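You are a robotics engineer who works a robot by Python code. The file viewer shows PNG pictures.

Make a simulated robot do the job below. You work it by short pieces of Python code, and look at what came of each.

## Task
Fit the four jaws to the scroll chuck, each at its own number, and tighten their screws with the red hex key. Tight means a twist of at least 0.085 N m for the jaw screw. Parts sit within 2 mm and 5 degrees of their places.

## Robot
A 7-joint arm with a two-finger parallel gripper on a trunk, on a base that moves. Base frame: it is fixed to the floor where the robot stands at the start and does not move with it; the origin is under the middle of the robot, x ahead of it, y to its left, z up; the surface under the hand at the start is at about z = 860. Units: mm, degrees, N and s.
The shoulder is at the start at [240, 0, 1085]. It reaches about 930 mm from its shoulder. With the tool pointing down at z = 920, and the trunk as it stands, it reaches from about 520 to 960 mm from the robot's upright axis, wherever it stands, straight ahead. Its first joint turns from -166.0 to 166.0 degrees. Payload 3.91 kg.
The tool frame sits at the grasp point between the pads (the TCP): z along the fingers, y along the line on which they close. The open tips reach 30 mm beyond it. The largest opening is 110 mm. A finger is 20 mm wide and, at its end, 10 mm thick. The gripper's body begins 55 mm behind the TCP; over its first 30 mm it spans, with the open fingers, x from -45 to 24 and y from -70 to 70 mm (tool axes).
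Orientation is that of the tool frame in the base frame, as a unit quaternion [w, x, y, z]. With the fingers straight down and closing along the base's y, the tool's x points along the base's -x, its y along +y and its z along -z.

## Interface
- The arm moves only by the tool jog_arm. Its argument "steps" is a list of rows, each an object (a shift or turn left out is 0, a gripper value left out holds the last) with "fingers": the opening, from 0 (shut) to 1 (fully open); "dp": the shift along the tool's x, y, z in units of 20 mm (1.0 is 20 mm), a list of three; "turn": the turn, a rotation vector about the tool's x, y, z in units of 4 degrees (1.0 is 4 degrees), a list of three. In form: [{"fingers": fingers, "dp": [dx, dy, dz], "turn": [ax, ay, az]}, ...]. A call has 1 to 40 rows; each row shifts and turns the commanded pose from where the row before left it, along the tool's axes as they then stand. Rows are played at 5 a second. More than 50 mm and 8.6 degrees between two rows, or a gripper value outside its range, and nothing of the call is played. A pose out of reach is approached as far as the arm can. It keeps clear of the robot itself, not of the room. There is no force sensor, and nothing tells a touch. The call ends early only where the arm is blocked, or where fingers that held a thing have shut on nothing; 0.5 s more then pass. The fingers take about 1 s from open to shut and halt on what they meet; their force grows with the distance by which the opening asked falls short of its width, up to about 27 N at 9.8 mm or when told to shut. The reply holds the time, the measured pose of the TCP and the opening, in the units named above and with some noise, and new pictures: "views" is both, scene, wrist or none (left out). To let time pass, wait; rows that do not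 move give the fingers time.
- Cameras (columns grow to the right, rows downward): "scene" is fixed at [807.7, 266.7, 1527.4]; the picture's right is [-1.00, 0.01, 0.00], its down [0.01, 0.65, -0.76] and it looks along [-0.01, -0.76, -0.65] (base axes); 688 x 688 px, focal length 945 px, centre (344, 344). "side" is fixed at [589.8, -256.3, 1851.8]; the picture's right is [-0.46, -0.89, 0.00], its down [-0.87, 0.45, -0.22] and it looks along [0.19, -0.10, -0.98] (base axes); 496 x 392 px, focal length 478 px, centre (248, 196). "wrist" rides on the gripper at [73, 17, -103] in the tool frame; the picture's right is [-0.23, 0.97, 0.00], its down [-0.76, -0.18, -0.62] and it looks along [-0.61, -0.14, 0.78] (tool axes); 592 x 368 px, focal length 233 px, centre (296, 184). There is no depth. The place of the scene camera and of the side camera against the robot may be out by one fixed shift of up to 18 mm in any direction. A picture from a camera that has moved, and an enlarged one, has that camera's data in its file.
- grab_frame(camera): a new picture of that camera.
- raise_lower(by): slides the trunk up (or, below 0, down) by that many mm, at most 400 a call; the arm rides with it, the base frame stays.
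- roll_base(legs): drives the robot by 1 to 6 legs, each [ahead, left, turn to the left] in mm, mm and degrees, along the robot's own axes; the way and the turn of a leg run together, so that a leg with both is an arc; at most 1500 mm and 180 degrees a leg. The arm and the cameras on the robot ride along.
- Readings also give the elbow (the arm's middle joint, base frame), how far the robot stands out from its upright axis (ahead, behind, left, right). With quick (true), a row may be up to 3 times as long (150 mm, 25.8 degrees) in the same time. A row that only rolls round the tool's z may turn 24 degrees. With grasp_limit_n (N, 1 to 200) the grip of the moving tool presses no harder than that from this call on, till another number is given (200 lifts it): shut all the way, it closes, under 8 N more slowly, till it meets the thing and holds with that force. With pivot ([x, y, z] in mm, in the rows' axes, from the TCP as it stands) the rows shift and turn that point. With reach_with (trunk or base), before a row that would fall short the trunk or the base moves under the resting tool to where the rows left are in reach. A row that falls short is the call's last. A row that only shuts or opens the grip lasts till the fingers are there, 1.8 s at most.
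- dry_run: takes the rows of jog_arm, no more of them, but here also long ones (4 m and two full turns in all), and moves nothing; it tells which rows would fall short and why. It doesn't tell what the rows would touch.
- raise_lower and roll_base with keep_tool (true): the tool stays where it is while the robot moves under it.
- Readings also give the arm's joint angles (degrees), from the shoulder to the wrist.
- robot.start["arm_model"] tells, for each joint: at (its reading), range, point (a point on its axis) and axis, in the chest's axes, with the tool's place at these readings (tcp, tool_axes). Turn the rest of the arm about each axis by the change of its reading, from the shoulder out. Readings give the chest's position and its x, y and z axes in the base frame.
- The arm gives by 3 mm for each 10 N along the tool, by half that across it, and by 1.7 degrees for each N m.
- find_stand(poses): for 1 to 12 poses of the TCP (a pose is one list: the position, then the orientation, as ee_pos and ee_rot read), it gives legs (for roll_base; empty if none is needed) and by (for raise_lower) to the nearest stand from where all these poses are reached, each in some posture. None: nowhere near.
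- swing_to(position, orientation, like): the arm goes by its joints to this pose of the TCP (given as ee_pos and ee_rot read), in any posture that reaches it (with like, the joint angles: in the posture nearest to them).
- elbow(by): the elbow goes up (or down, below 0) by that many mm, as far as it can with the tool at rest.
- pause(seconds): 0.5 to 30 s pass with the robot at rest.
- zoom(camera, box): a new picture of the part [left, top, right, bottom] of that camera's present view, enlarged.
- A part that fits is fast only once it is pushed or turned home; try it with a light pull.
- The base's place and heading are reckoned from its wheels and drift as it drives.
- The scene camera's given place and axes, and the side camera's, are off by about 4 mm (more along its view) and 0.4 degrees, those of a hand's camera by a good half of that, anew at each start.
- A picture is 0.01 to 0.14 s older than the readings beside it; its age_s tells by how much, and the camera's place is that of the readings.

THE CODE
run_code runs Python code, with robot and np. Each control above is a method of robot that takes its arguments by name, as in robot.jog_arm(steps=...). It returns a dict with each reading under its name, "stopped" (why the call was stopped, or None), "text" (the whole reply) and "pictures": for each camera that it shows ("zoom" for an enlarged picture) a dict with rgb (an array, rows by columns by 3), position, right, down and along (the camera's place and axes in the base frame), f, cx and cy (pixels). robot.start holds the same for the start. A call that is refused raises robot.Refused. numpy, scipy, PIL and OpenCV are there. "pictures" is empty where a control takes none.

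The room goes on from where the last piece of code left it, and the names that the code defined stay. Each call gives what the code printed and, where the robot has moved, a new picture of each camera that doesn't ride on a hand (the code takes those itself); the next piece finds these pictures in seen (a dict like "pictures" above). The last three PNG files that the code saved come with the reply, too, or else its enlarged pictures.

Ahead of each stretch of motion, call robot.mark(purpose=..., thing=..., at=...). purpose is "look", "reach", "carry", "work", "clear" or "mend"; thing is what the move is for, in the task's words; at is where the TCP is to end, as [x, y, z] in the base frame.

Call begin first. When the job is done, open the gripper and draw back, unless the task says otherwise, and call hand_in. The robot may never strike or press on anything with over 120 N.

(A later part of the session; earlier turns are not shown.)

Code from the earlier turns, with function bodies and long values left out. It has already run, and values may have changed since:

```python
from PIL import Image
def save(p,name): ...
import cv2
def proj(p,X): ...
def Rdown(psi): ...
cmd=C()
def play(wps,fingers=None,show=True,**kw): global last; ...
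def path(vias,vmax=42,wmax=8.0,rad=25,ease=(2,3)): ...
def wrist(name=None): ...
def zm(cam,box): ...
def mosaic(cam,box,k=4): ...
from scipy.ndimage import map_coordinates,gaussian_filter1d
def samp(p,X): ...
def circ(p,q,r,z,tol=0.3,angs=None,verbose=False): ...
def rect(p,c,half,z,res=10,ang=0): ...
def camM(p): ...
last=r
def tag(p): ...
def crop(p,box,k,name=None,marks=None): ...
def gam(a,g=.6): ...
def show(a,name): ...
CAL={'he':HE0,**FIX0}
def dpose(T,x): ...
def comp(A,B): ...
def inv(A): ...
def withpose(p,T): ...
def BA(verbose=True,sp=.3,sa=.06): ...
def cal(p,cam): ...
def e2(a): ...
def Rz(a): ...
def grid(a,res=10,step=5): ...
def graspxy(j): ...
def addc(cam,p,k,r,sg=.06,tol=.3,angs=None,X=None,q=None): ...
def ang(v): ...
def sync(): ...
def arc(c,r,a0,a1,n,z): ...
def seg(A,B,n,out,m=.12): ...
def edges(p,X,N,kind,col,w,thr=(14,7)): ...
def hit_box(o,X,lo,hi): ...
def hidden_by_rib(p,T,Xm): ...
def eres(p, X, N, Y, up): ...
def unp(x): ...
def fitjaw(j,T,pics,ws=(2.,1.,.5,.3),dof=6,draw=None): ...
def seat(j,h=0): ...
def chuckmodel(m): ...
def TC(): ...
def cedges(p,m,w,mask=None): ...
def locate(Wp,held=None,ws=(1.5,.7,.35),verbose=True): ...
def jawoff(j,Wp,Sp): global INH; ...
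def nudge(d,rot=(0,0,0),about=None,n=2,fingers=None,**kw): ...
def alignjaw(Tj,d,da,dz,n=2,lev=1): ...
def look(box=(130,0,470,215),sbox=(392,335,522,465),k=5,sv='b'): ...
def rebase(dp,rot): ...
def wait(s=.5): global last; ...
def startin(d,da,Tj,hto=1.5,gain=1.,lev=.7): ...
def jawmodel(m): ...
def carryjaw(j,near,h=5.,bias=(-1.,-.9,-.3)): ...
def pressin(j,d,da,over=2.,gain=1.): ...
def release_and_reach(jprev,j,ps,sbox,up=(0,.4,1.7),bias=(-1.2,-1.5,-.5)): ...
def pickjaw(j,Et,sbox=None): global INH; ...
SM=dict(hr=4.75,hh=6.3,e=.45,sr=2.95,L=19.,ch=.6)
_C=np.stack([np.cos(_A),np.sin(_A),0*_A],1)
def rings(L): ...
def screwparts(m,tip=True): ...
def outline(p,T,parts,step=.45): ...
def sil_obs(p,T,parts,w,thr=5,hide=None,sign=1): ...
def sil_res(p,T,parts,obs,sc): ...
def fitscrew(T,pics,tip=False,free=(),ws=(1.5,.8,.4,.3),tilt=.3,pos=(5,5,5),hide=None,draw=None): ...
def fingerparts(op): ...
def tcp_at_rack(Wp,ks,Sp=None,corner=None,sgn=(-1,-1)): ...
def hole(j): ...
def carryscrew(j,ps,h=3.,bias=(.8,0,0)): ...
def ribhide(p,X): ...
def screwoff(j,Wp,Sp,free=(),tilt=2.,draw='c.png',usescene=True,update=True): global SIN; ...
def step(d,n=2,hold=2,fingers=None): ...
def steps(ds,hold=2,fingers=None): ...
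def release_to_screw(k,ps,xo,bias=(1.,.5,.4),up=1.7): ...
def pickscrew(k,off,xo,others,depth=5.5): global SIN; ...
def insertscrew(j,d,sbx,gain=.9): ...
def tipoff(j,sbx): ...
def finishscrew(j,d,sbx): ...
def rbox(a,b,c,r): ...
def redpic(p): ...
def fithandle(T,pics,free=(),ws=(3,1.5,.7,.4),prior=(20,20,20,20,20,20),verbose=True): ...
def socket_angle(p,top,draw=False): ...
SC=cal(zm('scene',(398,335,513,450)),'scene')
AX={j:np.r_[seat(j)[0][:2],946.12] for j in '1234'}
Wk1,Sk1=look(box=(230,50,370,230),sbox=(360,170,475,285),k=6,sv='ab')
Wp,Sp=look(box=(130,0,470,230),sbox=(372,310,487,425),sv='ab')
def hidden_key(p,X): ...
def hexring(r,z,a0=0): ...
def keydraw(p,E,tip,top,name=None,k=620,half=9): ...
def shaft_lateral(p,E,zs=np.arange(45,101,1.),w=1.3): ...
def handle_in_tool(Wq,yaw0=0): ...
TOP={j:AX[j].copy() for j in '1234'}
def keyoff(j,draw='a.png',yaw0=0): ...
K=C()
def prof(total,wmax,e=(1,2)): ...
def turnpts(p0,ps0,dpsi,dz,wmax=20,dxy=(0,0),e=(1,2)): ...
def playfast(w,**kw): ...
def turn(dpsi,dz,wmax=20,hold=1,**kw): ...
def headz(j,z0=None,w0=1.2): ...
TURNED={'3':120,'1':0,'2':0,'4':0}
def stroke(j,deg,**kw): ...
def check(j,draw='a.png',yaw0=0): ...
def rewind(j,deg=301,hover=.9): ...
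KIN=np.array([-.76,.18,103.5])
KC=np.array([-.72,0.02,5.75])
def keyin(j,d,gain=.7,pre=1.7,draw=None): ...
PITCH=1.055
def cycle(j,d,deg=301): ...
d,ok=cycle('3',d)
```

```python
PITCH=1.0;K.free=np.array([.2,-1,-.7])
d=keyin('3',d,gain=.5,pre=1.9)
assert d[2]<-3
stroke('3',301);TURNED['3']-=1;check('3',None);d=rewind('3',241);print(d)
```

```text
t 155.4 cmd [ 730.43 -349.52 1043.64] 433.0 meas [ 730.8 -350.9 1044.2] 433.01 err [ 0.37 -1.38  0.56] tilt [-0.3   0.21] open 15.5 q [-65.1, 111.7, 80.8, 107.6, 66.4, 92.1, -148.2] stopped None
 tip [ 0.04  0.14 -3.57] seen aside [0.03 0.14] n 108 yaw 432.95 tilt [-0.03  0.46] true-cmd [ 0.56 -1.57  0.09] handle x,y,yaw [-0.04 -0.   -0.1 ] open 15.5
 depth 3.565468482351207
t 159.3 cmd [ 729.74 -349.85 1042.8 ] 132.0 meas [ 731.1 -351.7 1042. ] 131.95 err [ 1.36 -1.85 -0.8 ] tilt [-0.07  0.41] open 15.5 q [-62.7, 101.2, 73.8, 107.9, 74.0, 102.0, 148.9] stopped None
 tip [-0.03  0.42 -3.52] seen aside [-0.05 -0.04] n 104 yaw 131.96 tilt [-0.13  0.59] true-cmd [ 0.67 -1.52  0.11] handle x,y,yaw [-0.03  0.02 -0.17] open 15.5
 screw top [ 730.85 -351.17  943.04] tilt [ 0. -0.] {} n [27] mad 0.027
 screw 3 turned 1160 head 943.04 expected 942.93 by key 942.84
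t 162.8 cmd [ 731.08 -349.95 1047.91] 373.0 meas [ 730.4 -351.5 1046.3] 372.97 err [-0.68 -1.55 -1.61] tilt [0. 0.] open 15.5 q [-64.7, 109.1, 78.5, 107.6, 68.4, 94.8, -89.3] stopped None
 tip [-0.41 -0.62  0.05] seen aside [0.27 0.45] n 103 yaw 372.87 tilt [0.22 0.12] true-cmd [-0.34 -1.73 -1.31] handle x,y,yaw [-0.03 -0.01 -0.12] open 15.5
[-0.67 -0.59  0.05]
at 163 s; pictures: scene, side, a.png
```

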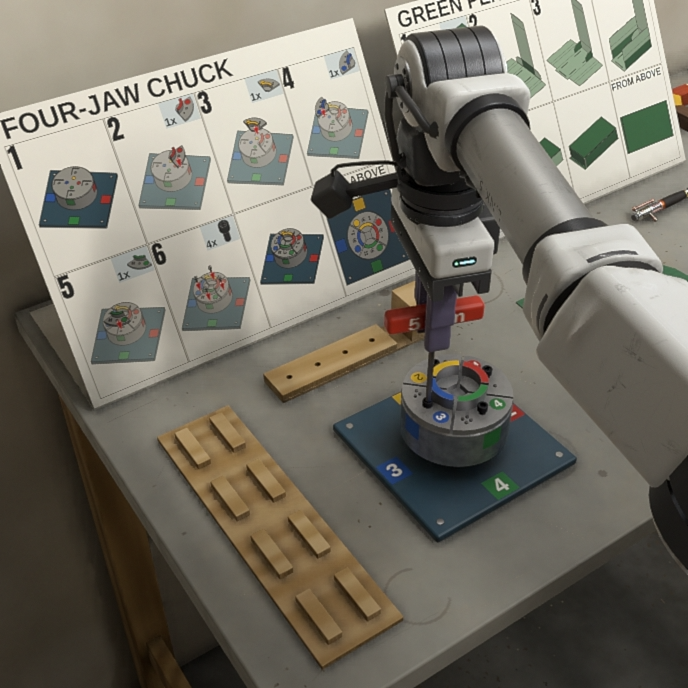

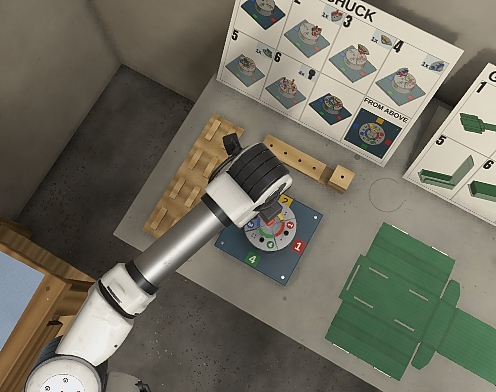

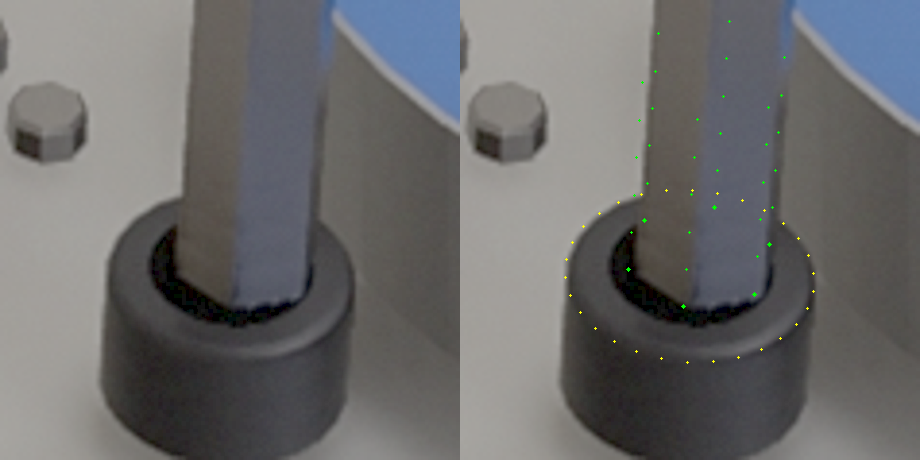

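```python
d=keyin('3',d,gain=.65,pre=1.7)
assert d[2]<-3
stroke('3',61,grasp_limit_n=7);TURNED['3']-=1;check('3')
```

```text
t 163.9 cmd [ 731.52 -349.57 1042.76] 373.0 meas [ 730.  -351.9 1041.7] 372.86 err [-1.52 -2.33 -1.06] tilt [0.11 0.01] open 15.5 q [-64.7, 108.8, 78.9, 107.8, 68.8, 94.4, -89.3] stopped None
 tip [ 0.39 -0.29 -3.64] seen aside [0.47 0.52] n 104 yaw 372.83 tilt [0.32 0.13] true-cmd [-0.16 -1.78  0.15] handle x,y,yaw [-0.02 -0.01 -0.12] open 15.5
 depth 3.6380344073976403
t 165.3 cmd [ 731.47 -350.36 1042.59] 312.0 meas [ 730.  -351.8 1041.5] 312.2 err [-1.47 -1.44 -1.09] tilt [ 0.16 -0.2 ] open 15.8 q [-64.0, 104.7, 76.1, 108.0, 71.7, 97.9, -29.9] stopped None
 tip [ 0.48 -0.17 -3.52] seen aside [0.53 0.55] n 106 yaw 312.34 tilt [ 0.28 -0.29] true-cmd [ 0.   -0.89  0.15] handle x,y,yaw [-0.03 -0.01 -0.18] open 15.8
 screw top [ 730.85 -351.17  942.85] tilt [ 0. -0.] {} n [27] mad 0.014
 screw 3 turned 1220 head 942.85 expected 942.76 by key 942.67
at 165 s; pictures: scene, side, a.png
```

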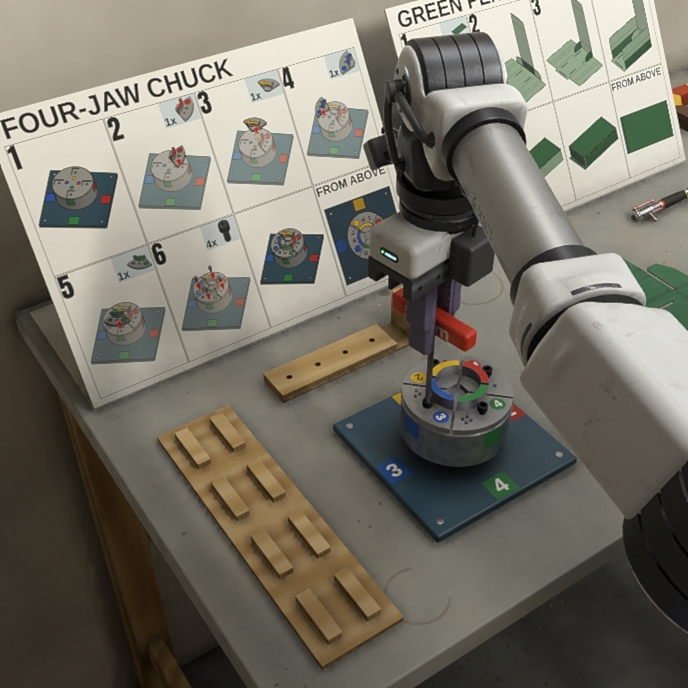

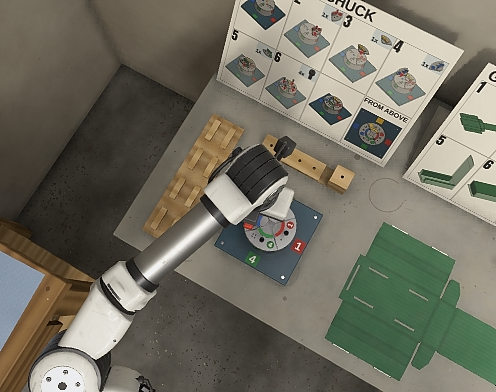

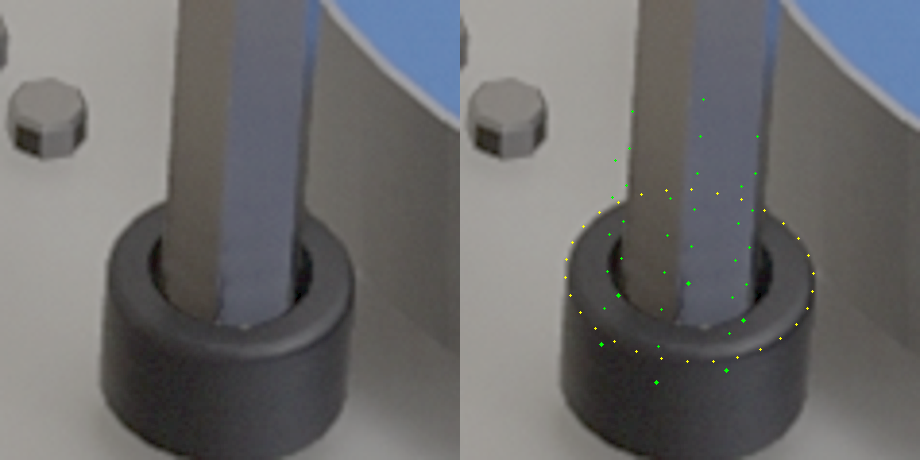

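```python
def lag():
    est=-np.degrees(max(last['opening']-15.8,0)/20)
    Wq=tag(mosaic('wrist',(230,50,370,230),4));h=handle_in_tool(Wq,est);print('   opening',last['opening'],'handle',h);return -h[2]
def tighten(j,stepd=15,maxn=8,stop=2.5):
    for i in range(maxn):
        turn(-stepd,-stepd/360,wmax=7.5,hold=1,show=False);TURNED[j]+=stepd;print('turned',TURNED[j],'psi',cmd.psi,last['stopped'],end='')
        l=lag()
        if l>stop or last['stopped']: break
    return l
l=tighten('3',stop=.8);check('3',yaw0=-l);save(K.Wp,'b.png')
```

```text
turned 1235 psi 297.0 None   opening 15.8 handle [-0.04  0.02 -0.21]
turned 1250 psi 282.0 None   opening 15.8 handle [-0.07  0.02 -0.2 ]
turned 1265 psi 267.0 None   opening 15.8 handle [-0.09  0.01 -0.22]
turned 1280 psi 252.0 None   opening 15.8 handle [-0.09  0.01 -0.26]
turned 1295 psi 237.0 None   opening 15.8 handle [-0.11 -0.01 -0.23]
turned 1310 psi 222.0 None   opening 15.8 handle [-0.13 -0.03 -0.17]
turned 1325 psi 207.0 None   opening 15.8 handle [-0.15 -0.02 -0.23]
turned 1340 psi 192.0 None   opening 15.8 handle [-0.15 -0.02 -0.21]
 tip [ 0.01  0.27 -4.12] seen aside [-0.   -0.19] n 106 yaw 192.19 tilt [0.01 0.18] true-cmd [ 0.02 -1.32 -0.27] handle x,y,yaw [-0.15 -0.03 -0.2 ] open 15.8
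 screw top [ 730.85 -351.17  942.54] tilt [ 0. -0.] {} n [26] mad 0.014
 screw 3 turned 1340 head 942.54 expected 942.6 by key 941.91
at 174 s; pictures: scene, side, a.png, b.png
```

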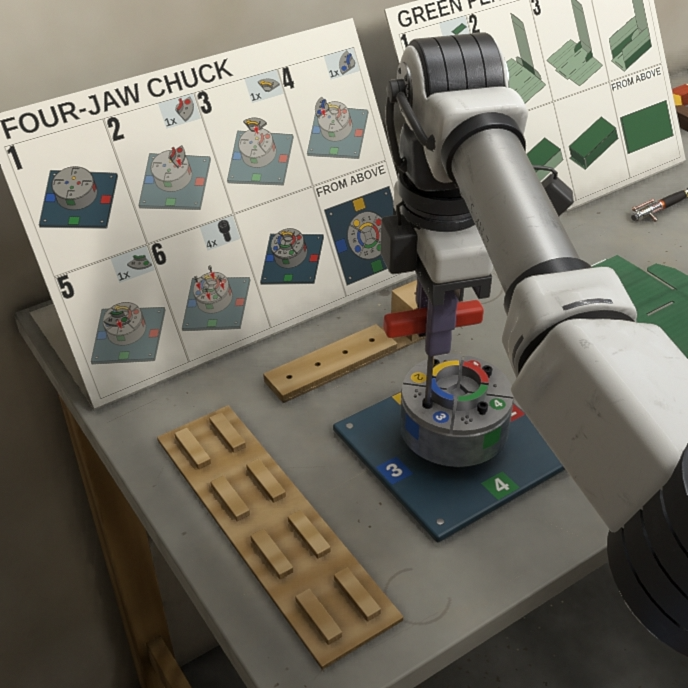

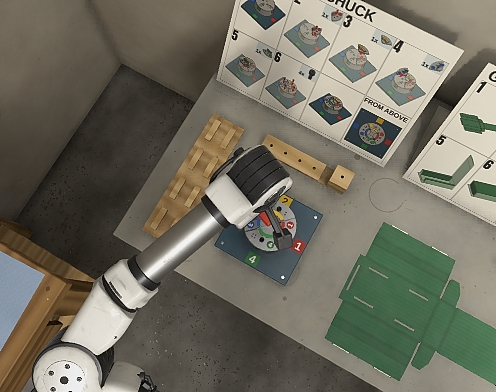

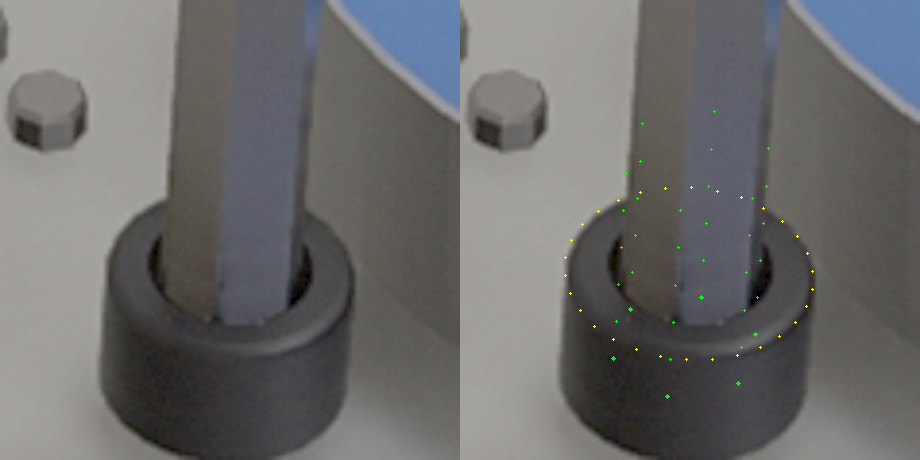

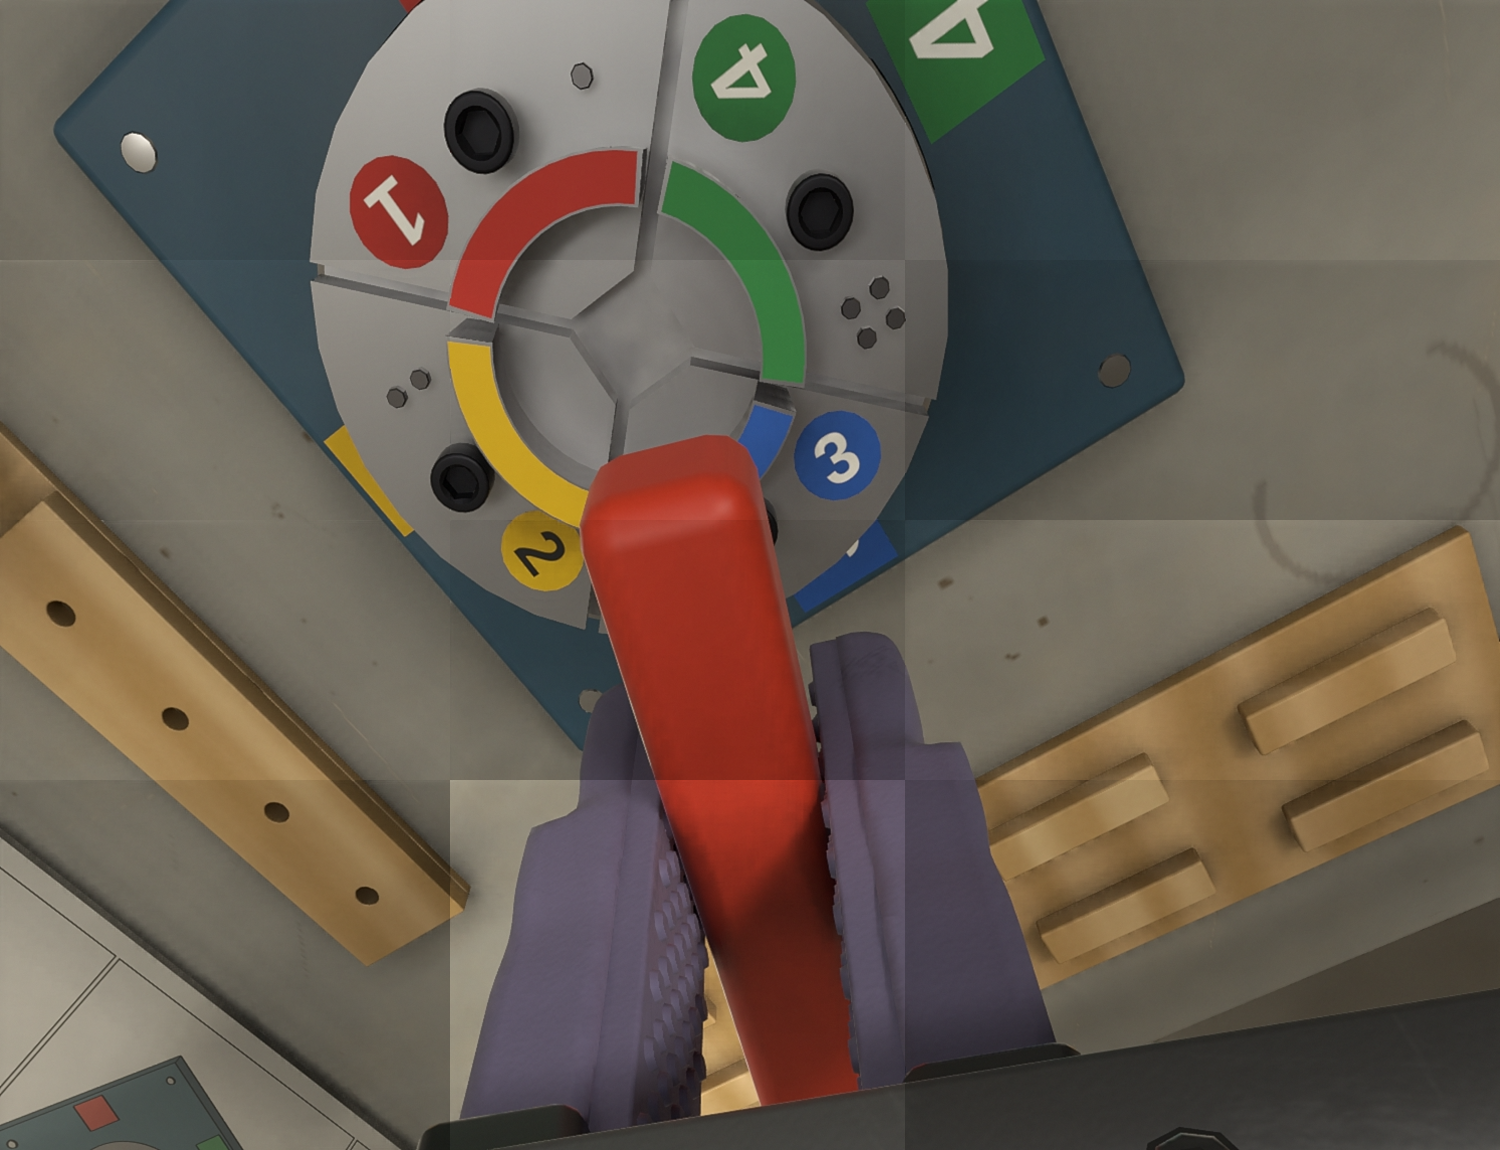

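```python
def check(j,draw='a.png',yaw0=0):
    zp=max(AX[j][2]+.03-TURNED[j]/360*PITCH,942.2);TOP[j][2]=zp;d=keyoff(j,draw=None,yaw0=yaw0);z=headz(j,zp,.6)
    if draw: keydraw(K.ps,K.E,KIN,TOP[j],draw,k=460)
    tipz=d[2]+zp;print(' screw',j,'turned',TURNED[j],'head',round(z,2),'expected',round(zp,2),'by key',round(tipz+3.43,2));K.tipz=tipz;return d
l=tighten('3',maxn=5,stop=.8);check('3',yaw0=-l);print(last['joint angles'])
```

```text
turned 1355 psi 177.0 None   opening 15.8 handle [-0.11 -0.03 -0.12]
turned 1370 psi 162.0 None   opening 15.8 handle [-0.15 -0.05 -0.15]
turned 1385 psi 147.0 None   opening 15.8 handle [-0.14 -0.04 -0.17]
turned 1400 psi 132.0 None   opening 15.8 handle [-0.13 -0.04 -0.16]
turned 1415 psi 117.0 None   opening 15.8 handle [-0.11 -0.05 -0.08]
 tip [-0.25  0.99 -3.94] seen aside [-0.35 -0.36] n 108 yaw 117.06 tilt [-0.03  0.34] true-cmd [-0.18 -0.89 -0.27] handle x,y,yaw [-0.12 -0.06 -0.07] open 15.8
 screw top [ 730.85 -351.17  942.32] tilt [ 0. -0.] {} n [27] mad 0.026
 screw 3 turned 1415 head 942.32 expected 942.22 by key 941.71
[-63.1, 101.3, 73.9, 108.2, 74.0, 101.6, 163.9]
at 180 s; pictures: scene, side, a.png
```

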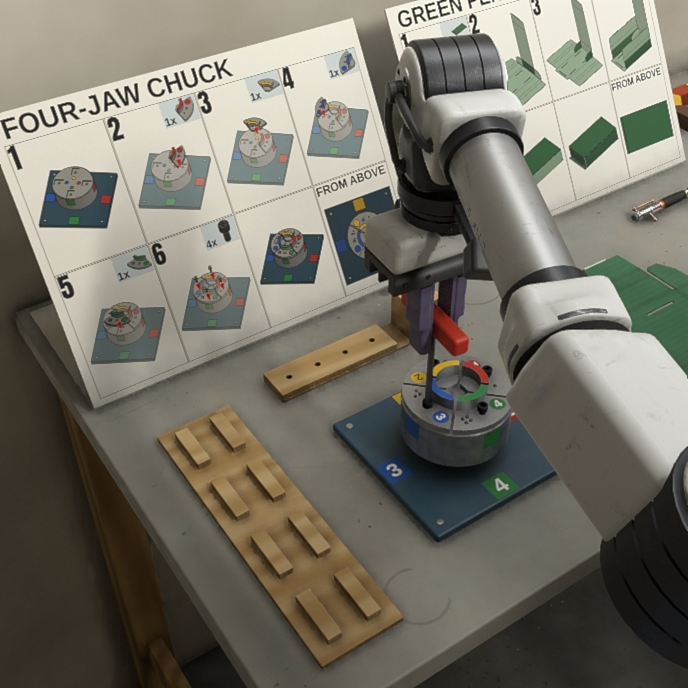

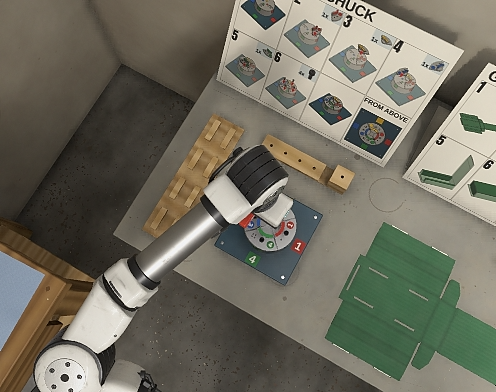

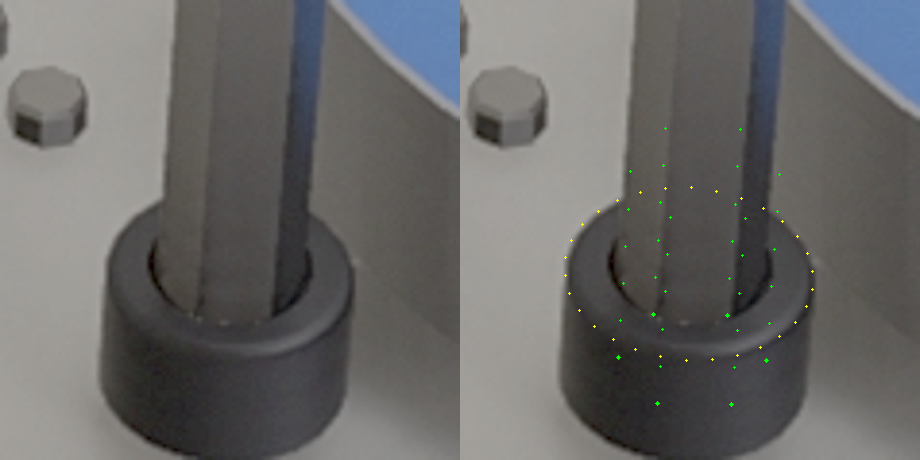

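```python
t=np.r_[AX['3'][:2],942.22]
def headview(p,t,k=640,half=8):
    c=proj(p,t-[0,0,3]);sc=p['f']/((t-p['position'])@p['along']);b=np.r_[c-half*sc,0,0].round().astype(int);b[2:]=b[:2]+int(2*half*sc);kk=k/(b[2]-b[0])
    a=gam(crop(p,tuple(b),kk),.5)
    for z,col in((t[2]-6.27,(255,255,0)),(936.35,(255,0,0))):
        for u in proj(p,np.r_[t[:2],z]+_C[:60:4]*4.7): cv2.circle(a,tuple(((u-b[:2])*kk).astype(int).tolist()),1,col,-1)
    return cv2.resize(a,(k,k))
show(np.hstack([headview(SC,AX['3']),headview(K.ps,t)]),'a.png')
def front_edge(p,j):
    v=p['position']-AX[j];v[2]=0;v/=np.linalg.norm(v);zs=np.arange(934.5,941,.02)
    I=np.mean([samp(p,np.r_[AX[j][:2],0]+4.7*(Rz(a)@v)+np.outer(zs,[0,0,1.])).mean(1) for a in(-45,-40,-35,35,40,45)],0)
    return zs[gaussian_filter1d(I,5,order=1).argmin()]
print(front_edge(SC,'3'),front_edge(K.ps,'3'),front_edge(K.ps,'4'))
```

```text
938.6399999999962 936.1599999999985 940.1399999999949
at 180 s; pictures: a.png
```

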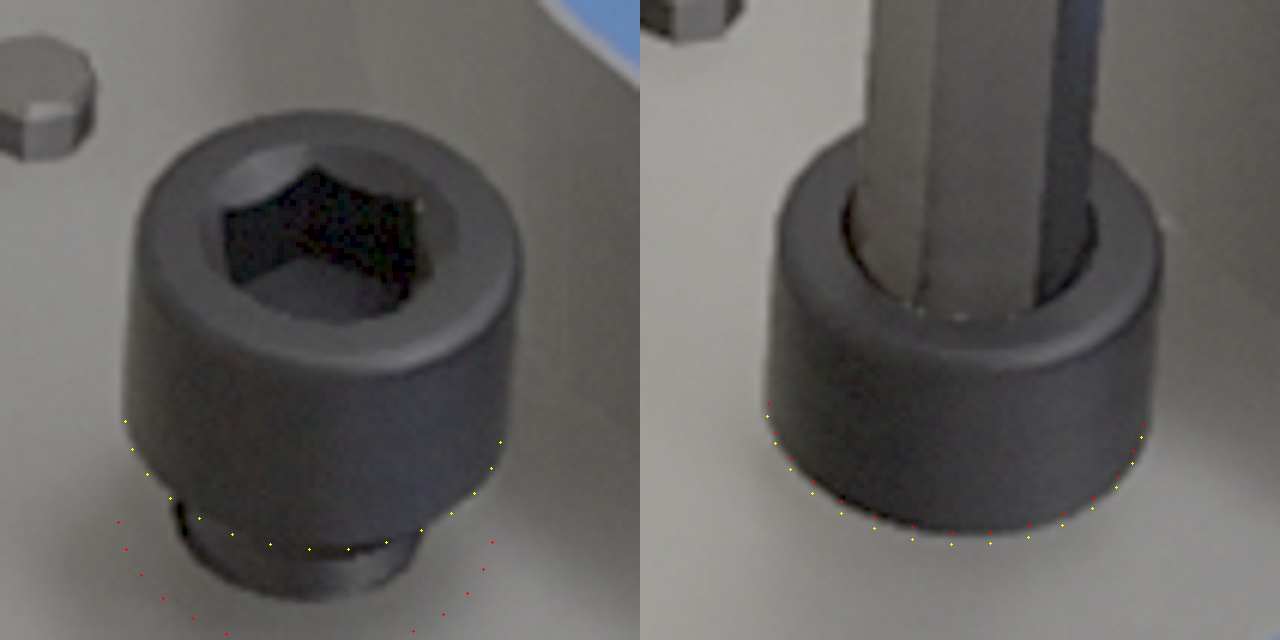

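```python
SM.update(hh=5.95)
def recal_key(j,top):
    global KIN
    t=K.E[1].T@(np.r_[AX[j][:2],top-3.47]-K.E[0]);print(' tip in tool by socket',t,'was',KIN);return t
TOP['3'][2]=942.22;t=recal_key('3',942.22);KIN=np.array([.7*t[0]+.3*KIN[0],.15,t[2]])
def rewind(j,deg=301,hover=1.2,**kw):
    pre=max((K.E[0]-cmd.p)[2]-K.free[2],.3);up=pre+3.45+3.2;p=cmd.p.copy();ps=cmd.psi
    w=[(p+[0,0,up*.45],ps+.5),(p+[0,0,up],ps+.5)];w+=turnpts(w[-1][0],ps+.5,deg-.5,0,wmax=23.5,e=(1,1));q,ps=w[-1]
    if kw: w=[(p,cmd.psi)]+w
    w+=[(q-[0,0,3.2-hover],ps)]*3;playfast(w,**kw);return keyoff(j)
d=rewind('3',241,grasp_limit_n=200);print(d)
```

```text
tip in tool by socket [ -1.75  -0.05 103.02] was [ -0.76   0.18 103.5 ]
t 183.3 cmd [ 732.58 -350.44 1047.13] 358.0 meas [ 732.7 -351.  1046.3] 358.17 err [ 0.12 -0.56 -0.83] tilt [-0.23  0.23] open 15.4 q [-65.1, 112.0, 80.7, 107.2, 66.2, 92.1, -73.0] stopped None
 tip [0.36 0.4  0.36] seen aside [0.35 0.31] n 108 yaw 358.04 tilt [-0.02  0.22] true-cmd [ 0.12 -0.63 -1.53] handle x,y,yaw [-0.1  -0.1  -0.03] open 15.4
[0.01 0.44 0.36]
at 183 s; pictures: scene, side, a.png
```

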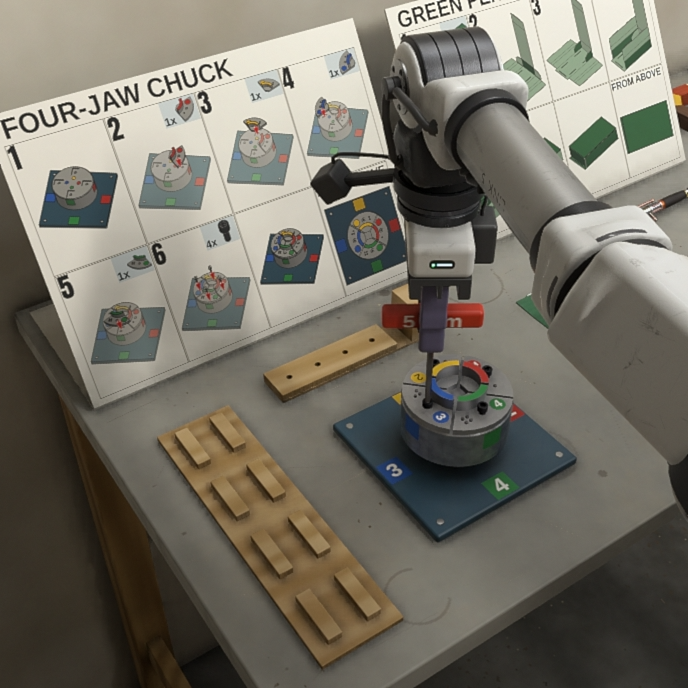

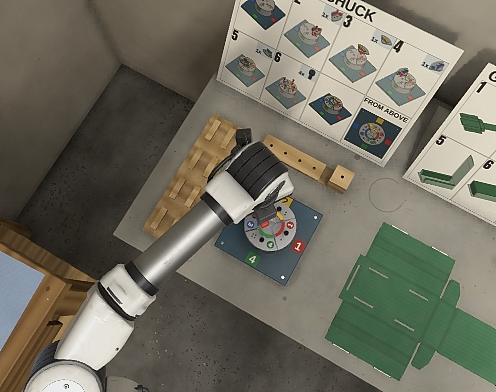

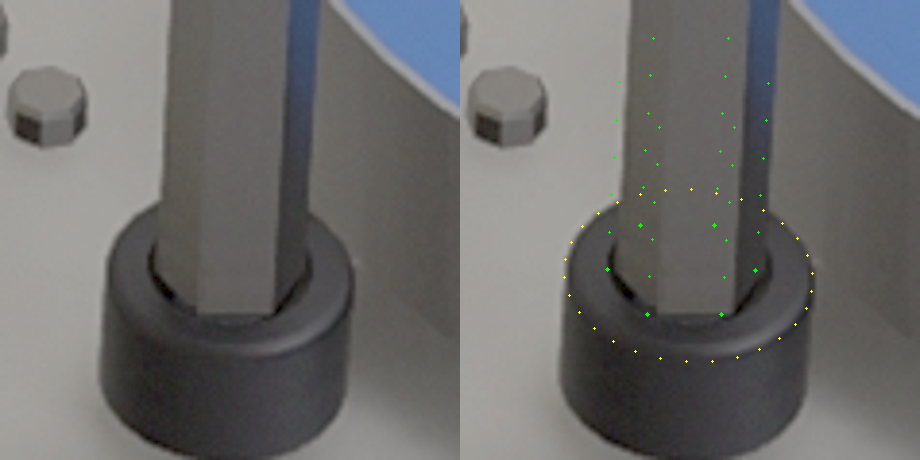

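```python
KIN[0]=-1.8
d=keyin('3',d,gain=.6,pre=1.5)
assert d[2]<-3
stroke('3',21,grasp_limit_n=7);TURNED['3']-=1;l=lag()
if l<.8: l=tighten('3',stepd=10,maxn=6,stop=.8)
check('3',yaw0=-l);print(front_edge(K.ps,'3'))
```

```text
t 184.4 cmd [ 732.58 -350.71 1041.87] 358.0 meas [ 733.4 -351.3 1041.5] 357.94 err [ 0.82 -0.59 -0.37] tilt [-0.46  0.12] open 15.4 q [-64.9, 111.6, 81.2, 107.2, 66.4, 91.9, -72.9] stopped None
 tip [-0.02 -0.24 -3.44] seen aside [ 0.05 -0.11] n 108 yaw 357.93 tilt [-0.29  0.19] true-cmd [ 0.57 -0.97 -0.08] handle x,y,yaw [-0.1  -0.09 -0.03] open 15.4
 depth 3.4419141990236994
t 185.5 cmd [ 732.49 -351.36 1041.81] 337.0 meas [ 733.8 -353.7 1040.5] 336.93 err [ 1.31 -2.34 -1.31] tilt [-0.18  0.27] open 15.5 q [-64.4, 109.2, 79.5, 107.3, 68.5, 94.2, -53.0] stopped None
   opening 15.5 handle [-0.09 -0.1  -0.03]
turned 1445 psi 327.0 None   opening 15.5 handle [-0.08 -0.1  -0.05]
turned 1455 psi 317.0 None   opening 15.5 handle [-0.1  -0.09 -0.27]
turned 1465 psi 307.0 None   opening 15.7 handle [-0.17 -0.09 -0.82]
 tip [-0.09 -0.52 -3.6 ] seen aside [ 0.02 -0.17] n 110 yaw 307.55 tilt [0.01 0.01] true-cmd [-0.03 -0.91 -0.11] handle x,y,yaw [-0.17 -0.09 -0.81] open 15.7
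 screw top [ 730.85 -351.17  942.24] tilt [ 0. -0.] {} n [27] mad 0.034
 screw 3 turned 1465 head 942.24 expected 942.2 by key 942.03
936.1199999999985
at 189 s; pictures: scene, side, a.png
```

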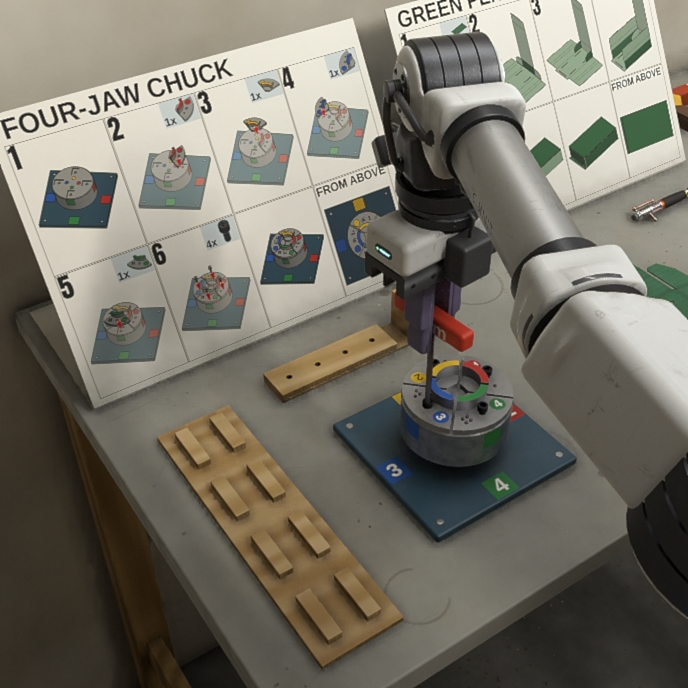

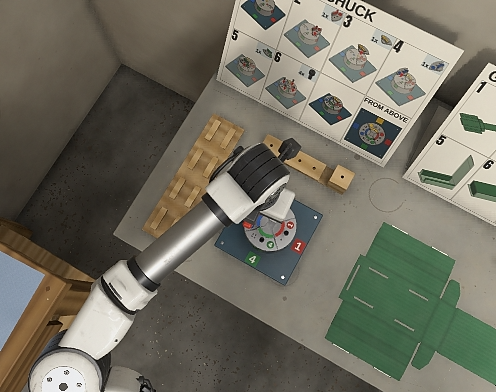

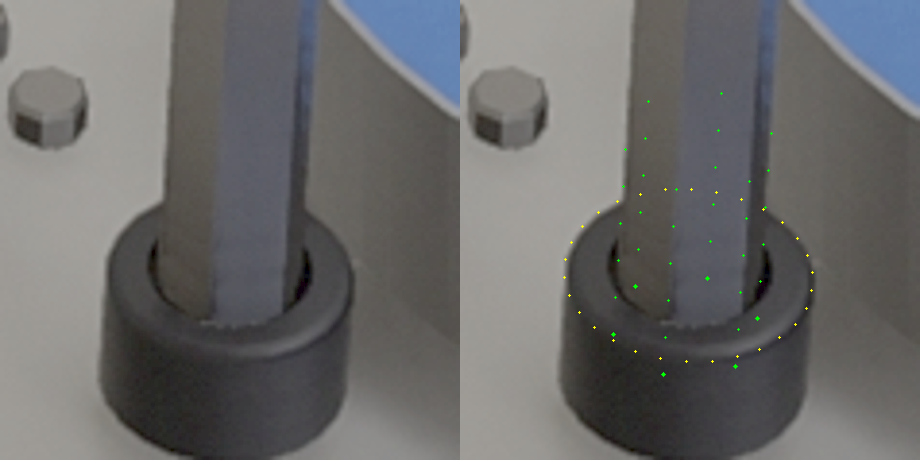

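```python
l=tighten('3',stepd=4,maxn=1,stop=.8);check('3',yaw0=-l);print(last['joint angles'])
```

```text
turned 1469 psi 303.0 None   opening 15.8 handle [-0.23 -0.1  -1.36]
 tip [-0.14 -0.02 -3.61] seen aside [-0.11 -0.25] n 112 yaw 303.47 tilt [ 0.08 -0.09] true-cmd [-0.2  -0.23 -0.11] handle x,y,yaw [-0.23 -0.11 -1.34] open 15.8
 screw top [ 730.85 -351.17  942.24] tilt [ 0. -0.] {} n [27] mad 0.036
 screw 3 turned 1469 head 942.24 expected 942.2 by key 942.02
[-63.8, 105.5, 76.8, 107.8, 71.2, 97.4, -21.0]
at 189 s; pictures: scene, side, a.png
```

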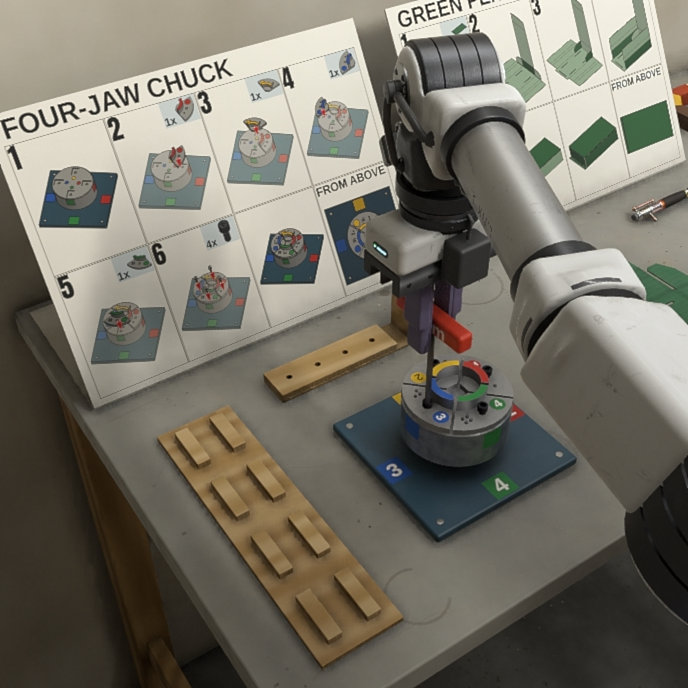

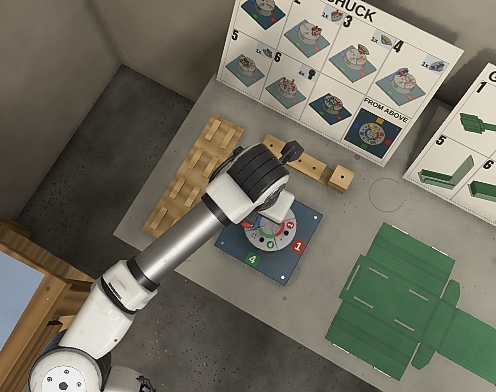

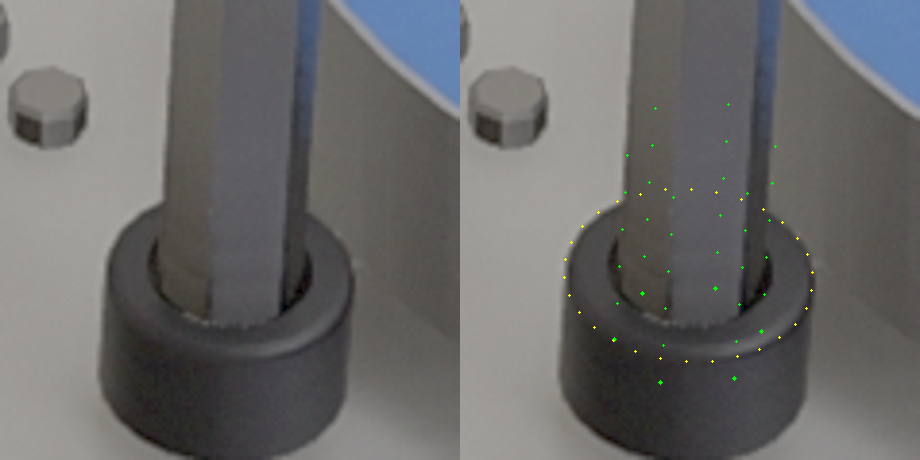

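```python
def finger_gap(Wq):
    p=withpose(Wq,CAL['he']);out=[]
    for s,zs,y0 in((1,np.arange(-25,0,1.),21.),(-1,np.arange(-25,0,1.),21.)):
        ys=np.arange(y0-4,y0+4,.01);X=np.array([[[7 if s<0 else -7,s*y,z] for y in ys] for z in zs])
        g=np.linalg.norm(gaussian_filter1d(samp(p,X),6,axis=1,order=1),axis=2);out.append(ys[g.argmax(1)])
    return np.array(out)
def fshift(Wa,Wb):
    """sideways shift (mm) of the +y finger's front face between two wrist pictures"""
    ys=np.arange(8.6,17,.02);zs=np.arange(-25,25,.25);X=np.array([[[9.8,y,z] for y in ys] for z in zs])
    def g(W,dy):
        I=np.log(samp(withpose(W,CAL['he']),X+[0,dy,0]).mean(2)+3);G=abs(gaussian_filter1d(gaussian_filter1d(I,5,axis=1,order=1),8,axis=0));return G-G.mean()
    A=g(Wa,0);D=np.arange(-.5,2,.02);return D[np.argmax([(A*g(Wb,x)).sum() for x in D])]
Wlow=dict(K.Wp);Wlow['rgb']=np.array(Image.open('b.png'))
def tipedge(W):
    p=withpose(W,CAL['he']);ys=np.arange(15,21,.01);X=np.array([[[7,y,z] for y in ys] for z in np.arange(14,26,.5)])
    g=np.linalg.norm(gaussian_filter1d(samp(p,X),6,axis=1,order=1),axis=2);return ys[g.argmax(1)]
REF=tipedge(Wk1)
def spread(W): return round(2*float(np.median(tipedge(W)-REF)),2)
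print('spread: full grip',spread(Wp),'soft, no twist',spread(Wlow),'now',spread(K.Wp))
l=tighten('3',stepd=4,maxn=1,stop=.8);check('3',yaw0=-l);print('spread',spread(K.Wp))
```

```text
spread: full grip -0.06 soft, no twist 0.44 now 0.62
turned 1473 psi 299.0 None   opening 16.7 handle [-0.44 -0.09 -2.98]
 tip [-0.1  -0.08 -3.64] seen aside [-0.05 -0.36] n 112 yaw 299.34 tilt [-0.1  0. ] true-cmd [ 0.17 -0.46 -0.12] handle x,y,yaw [-0.45 -0.11 -2.95] open 16.7
 screw top [ 730.85 -351.17  942.24] tilt [ 0. -0.] {} n [27] mad 0.017
 screw 3 turned 1473 head 942.24 expected 942.2 by key 941.99
spread 1.22
at 190 s; pictures: scene, side, a.png
```

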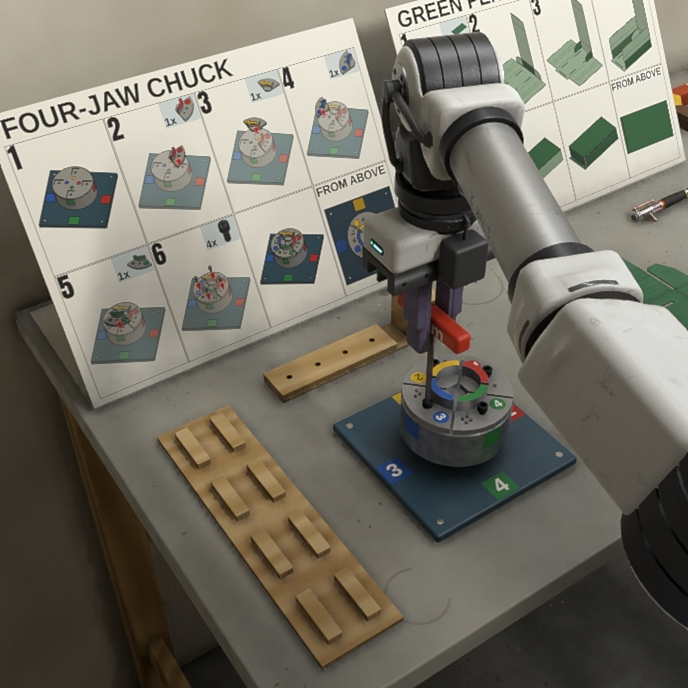

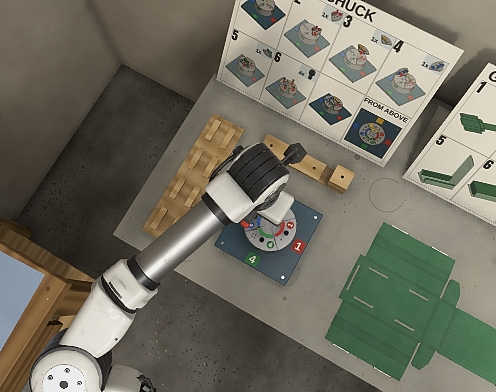

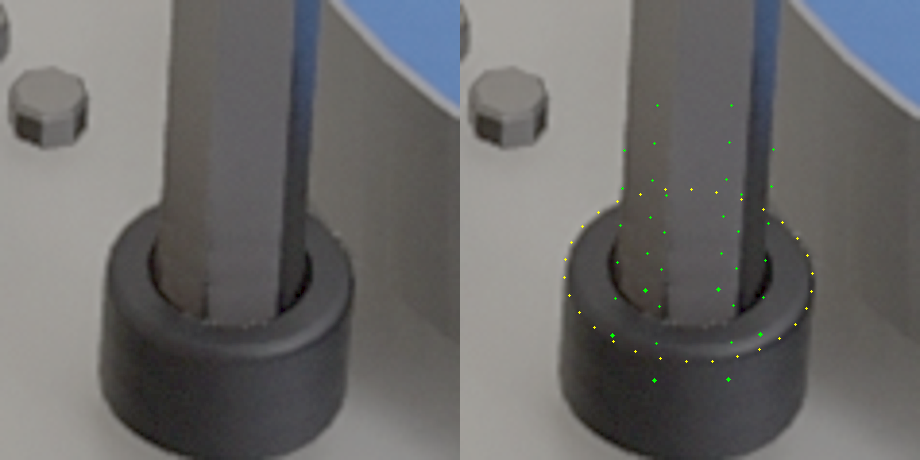

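```python
turn(-5,0,wmax=4,hold=2,grasp_limit_n=10);TURNED['3']+=5;l=lag();check('3',yaw0=-l);print('spread',spread(K.Wp))
```

```text
t 191.7 cmd [ 731.64 -352.38 1041.71] 294.0 meas [ 732.1 -353.3 1041. ] 294.65 err [ 0.46 -0.92 -0.71] tilt [-0.13  0.22] open 17.2 q [-63.4, 104.6, 76.3, 107.5, 71.7, 98.5, -12.4] stopped None
   opening 17.2 handle [-0.52  0.09 -5.26]
 tip [-0.08  0.1  -3.68] seen aside [-0.06 -0.57] n 112 yaw 294.48 tilt [-0.14  0.07] true-cmd [ 0.26 -0.4  -0.17] handle x,y,yaw [-0.5   0.09 -5.25] open 17.2
 screw top [ 730.85 -351.17  942.23] tilt [ 0. -0.] {} n [27] mad 0.027
 screw 3 turned 1478 head 942.23 expected 942.2 by key 941.95
spread 1.92
at 192 s; pictures: scene, side, a.png
```

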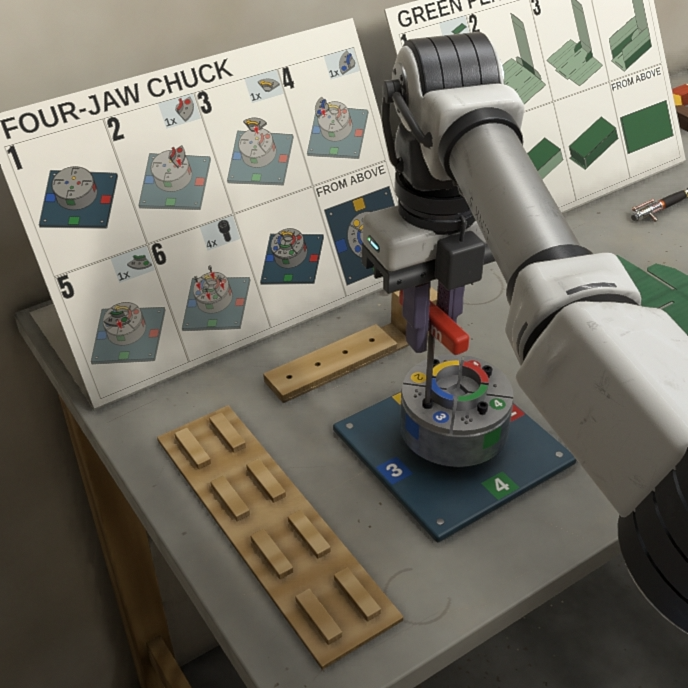

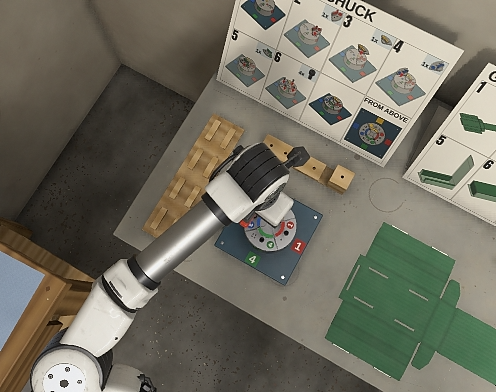

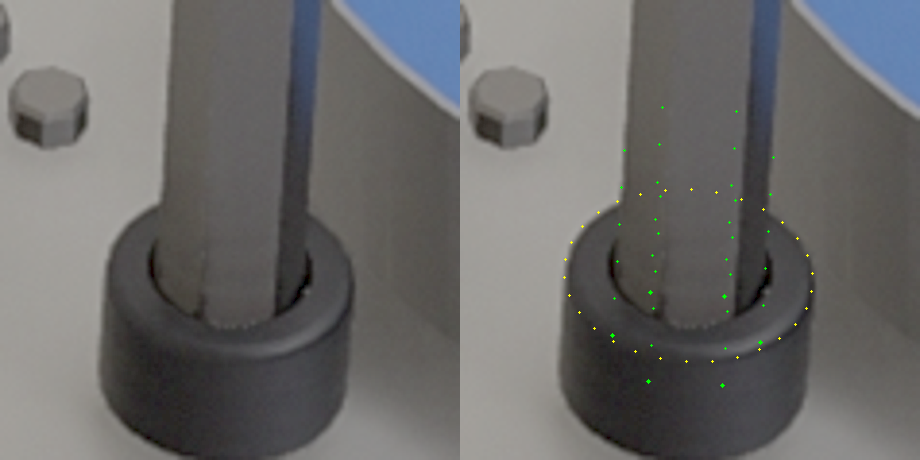

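```python
def unload(l):
    w=turnpts(cmd.p,cmd.psi,l+1.,0.,wmax=7,e=(0,0));play(w+[w[-1]],show=False)
def nextscrew(j,ps=392.,hover=1.6,bias=(.1,-1.,-.9)):
    tgt=AX[j]+[0,0,hover]-Rdown(ps)@KIN
    robot.mark(purpose='carry',thing='red hex key',at=tgt.tolist());tgt=tgt-np.array(bias);c=cmd.p.copy();H=1066
    w=[(c,cmd.psi)]+path([(c[0],c[1],c[2]+8,cmd.psi),(c[0],c[1],H,cmd.psi+.12*(ps-cmd.psi)),(tgt[0],tgt[1],H,ps-.05*(ps-cmd.psi)),(*tgt,ps)],rad=7,vmax=16,wmax=8.3,ease=(1,3))
    if len(w)>37:
        play(w[:20],show=False,grasp_limit_n=200);w=w[20:]
    play(w+[w[-1]]*3,grasp_limit_n=200)
    robot.mark(purpose='work',thing='jaw screw',at=[float(AX[j][0]),float(AX[j][1]),1041.8])
    return keyoff(j)
unload(l);d=nextscrew('1');print(d)
```

```text
t 196.5 cmd [ 673.6  -386.78 1051.64] 392.0 meas [ 675.1 -387.1 1050.1] 392.16 err [ 1.5  -0.32 -1.54] tilt [-0.03  0.11] open 15.4 q [-61.0, 109.7, 75.9, 113.7, 66.2, 94.3, -118.8] stopped None
 tip [2.09 0.65 1.63] seen aside [ 0.18 -0.43] n 108 yaw 392.05 tilt [0.16 0.12] true-cmd [ 1.91 -0.56 -0.86] handle x,y,yaw [-1.19 -0.16 -0.25] open 15.4
[1.92 0.69 1.63]
at 197 s; pictures: scene, side, a.png
```

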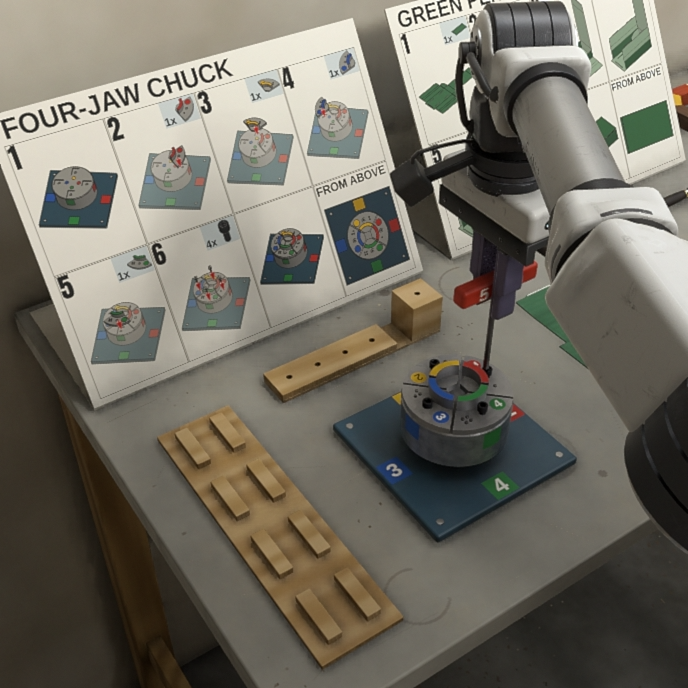

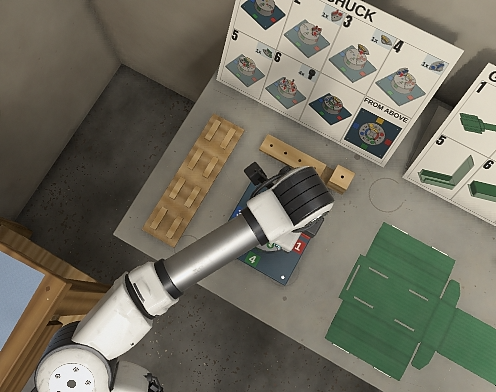

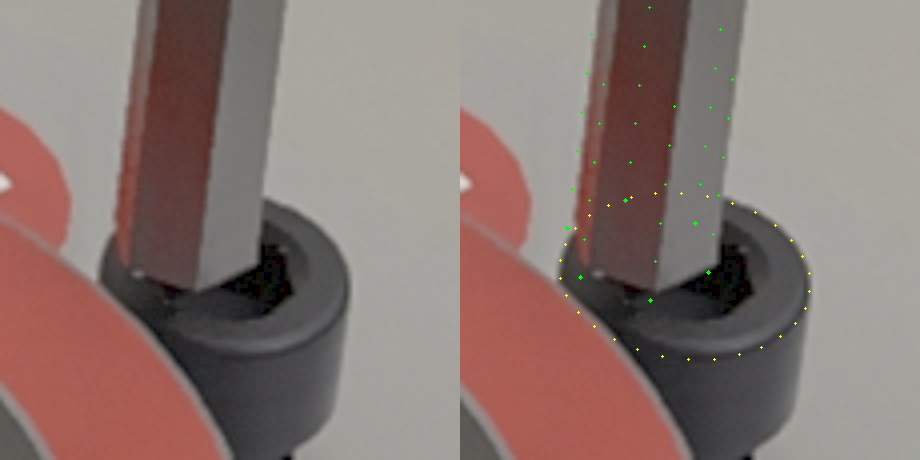

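```python
KC[0]=-1.8;KIN=np.array([-2.0,.15,102.8])
def tomouth(j,d,gain=.72,h=.4):
    a=-d*gain;dz=min(h-d[2],.3);steps([(a[0],a[1],dz*.5),(a[0],a[1],dz)]);return keyoff(j)
d=tomouth('1',K.E[0]+K.E[1]@KIN-TOP['1']);print(d)
```

```text
t 197.4 cmd [ 672.21 -387.17 1050.19] 392.0 meas [ 672.6 -389.4 1049.7] 392.05 err [ 0.39 -2.23 -0.49] tilt [-0.03  0.11] open 15.4 q [-60.9, 109.8, 75.9, 114.1, 66.2, 94.1, -119.2] stopped None
 tip [-0.14 -0.46  0.61] seen aside [0.04 0.2 ] n 106 yaw 392.03 tilt [0.17 0.12] true-cmd [ 1.22 -1.17 -0.65] handle x,y,yaw [-1.21 -0.17 -0.25] open 15.4
[-0.17 -0.46  0.61]
at 197 s; pictures: scene, side, a.png
```

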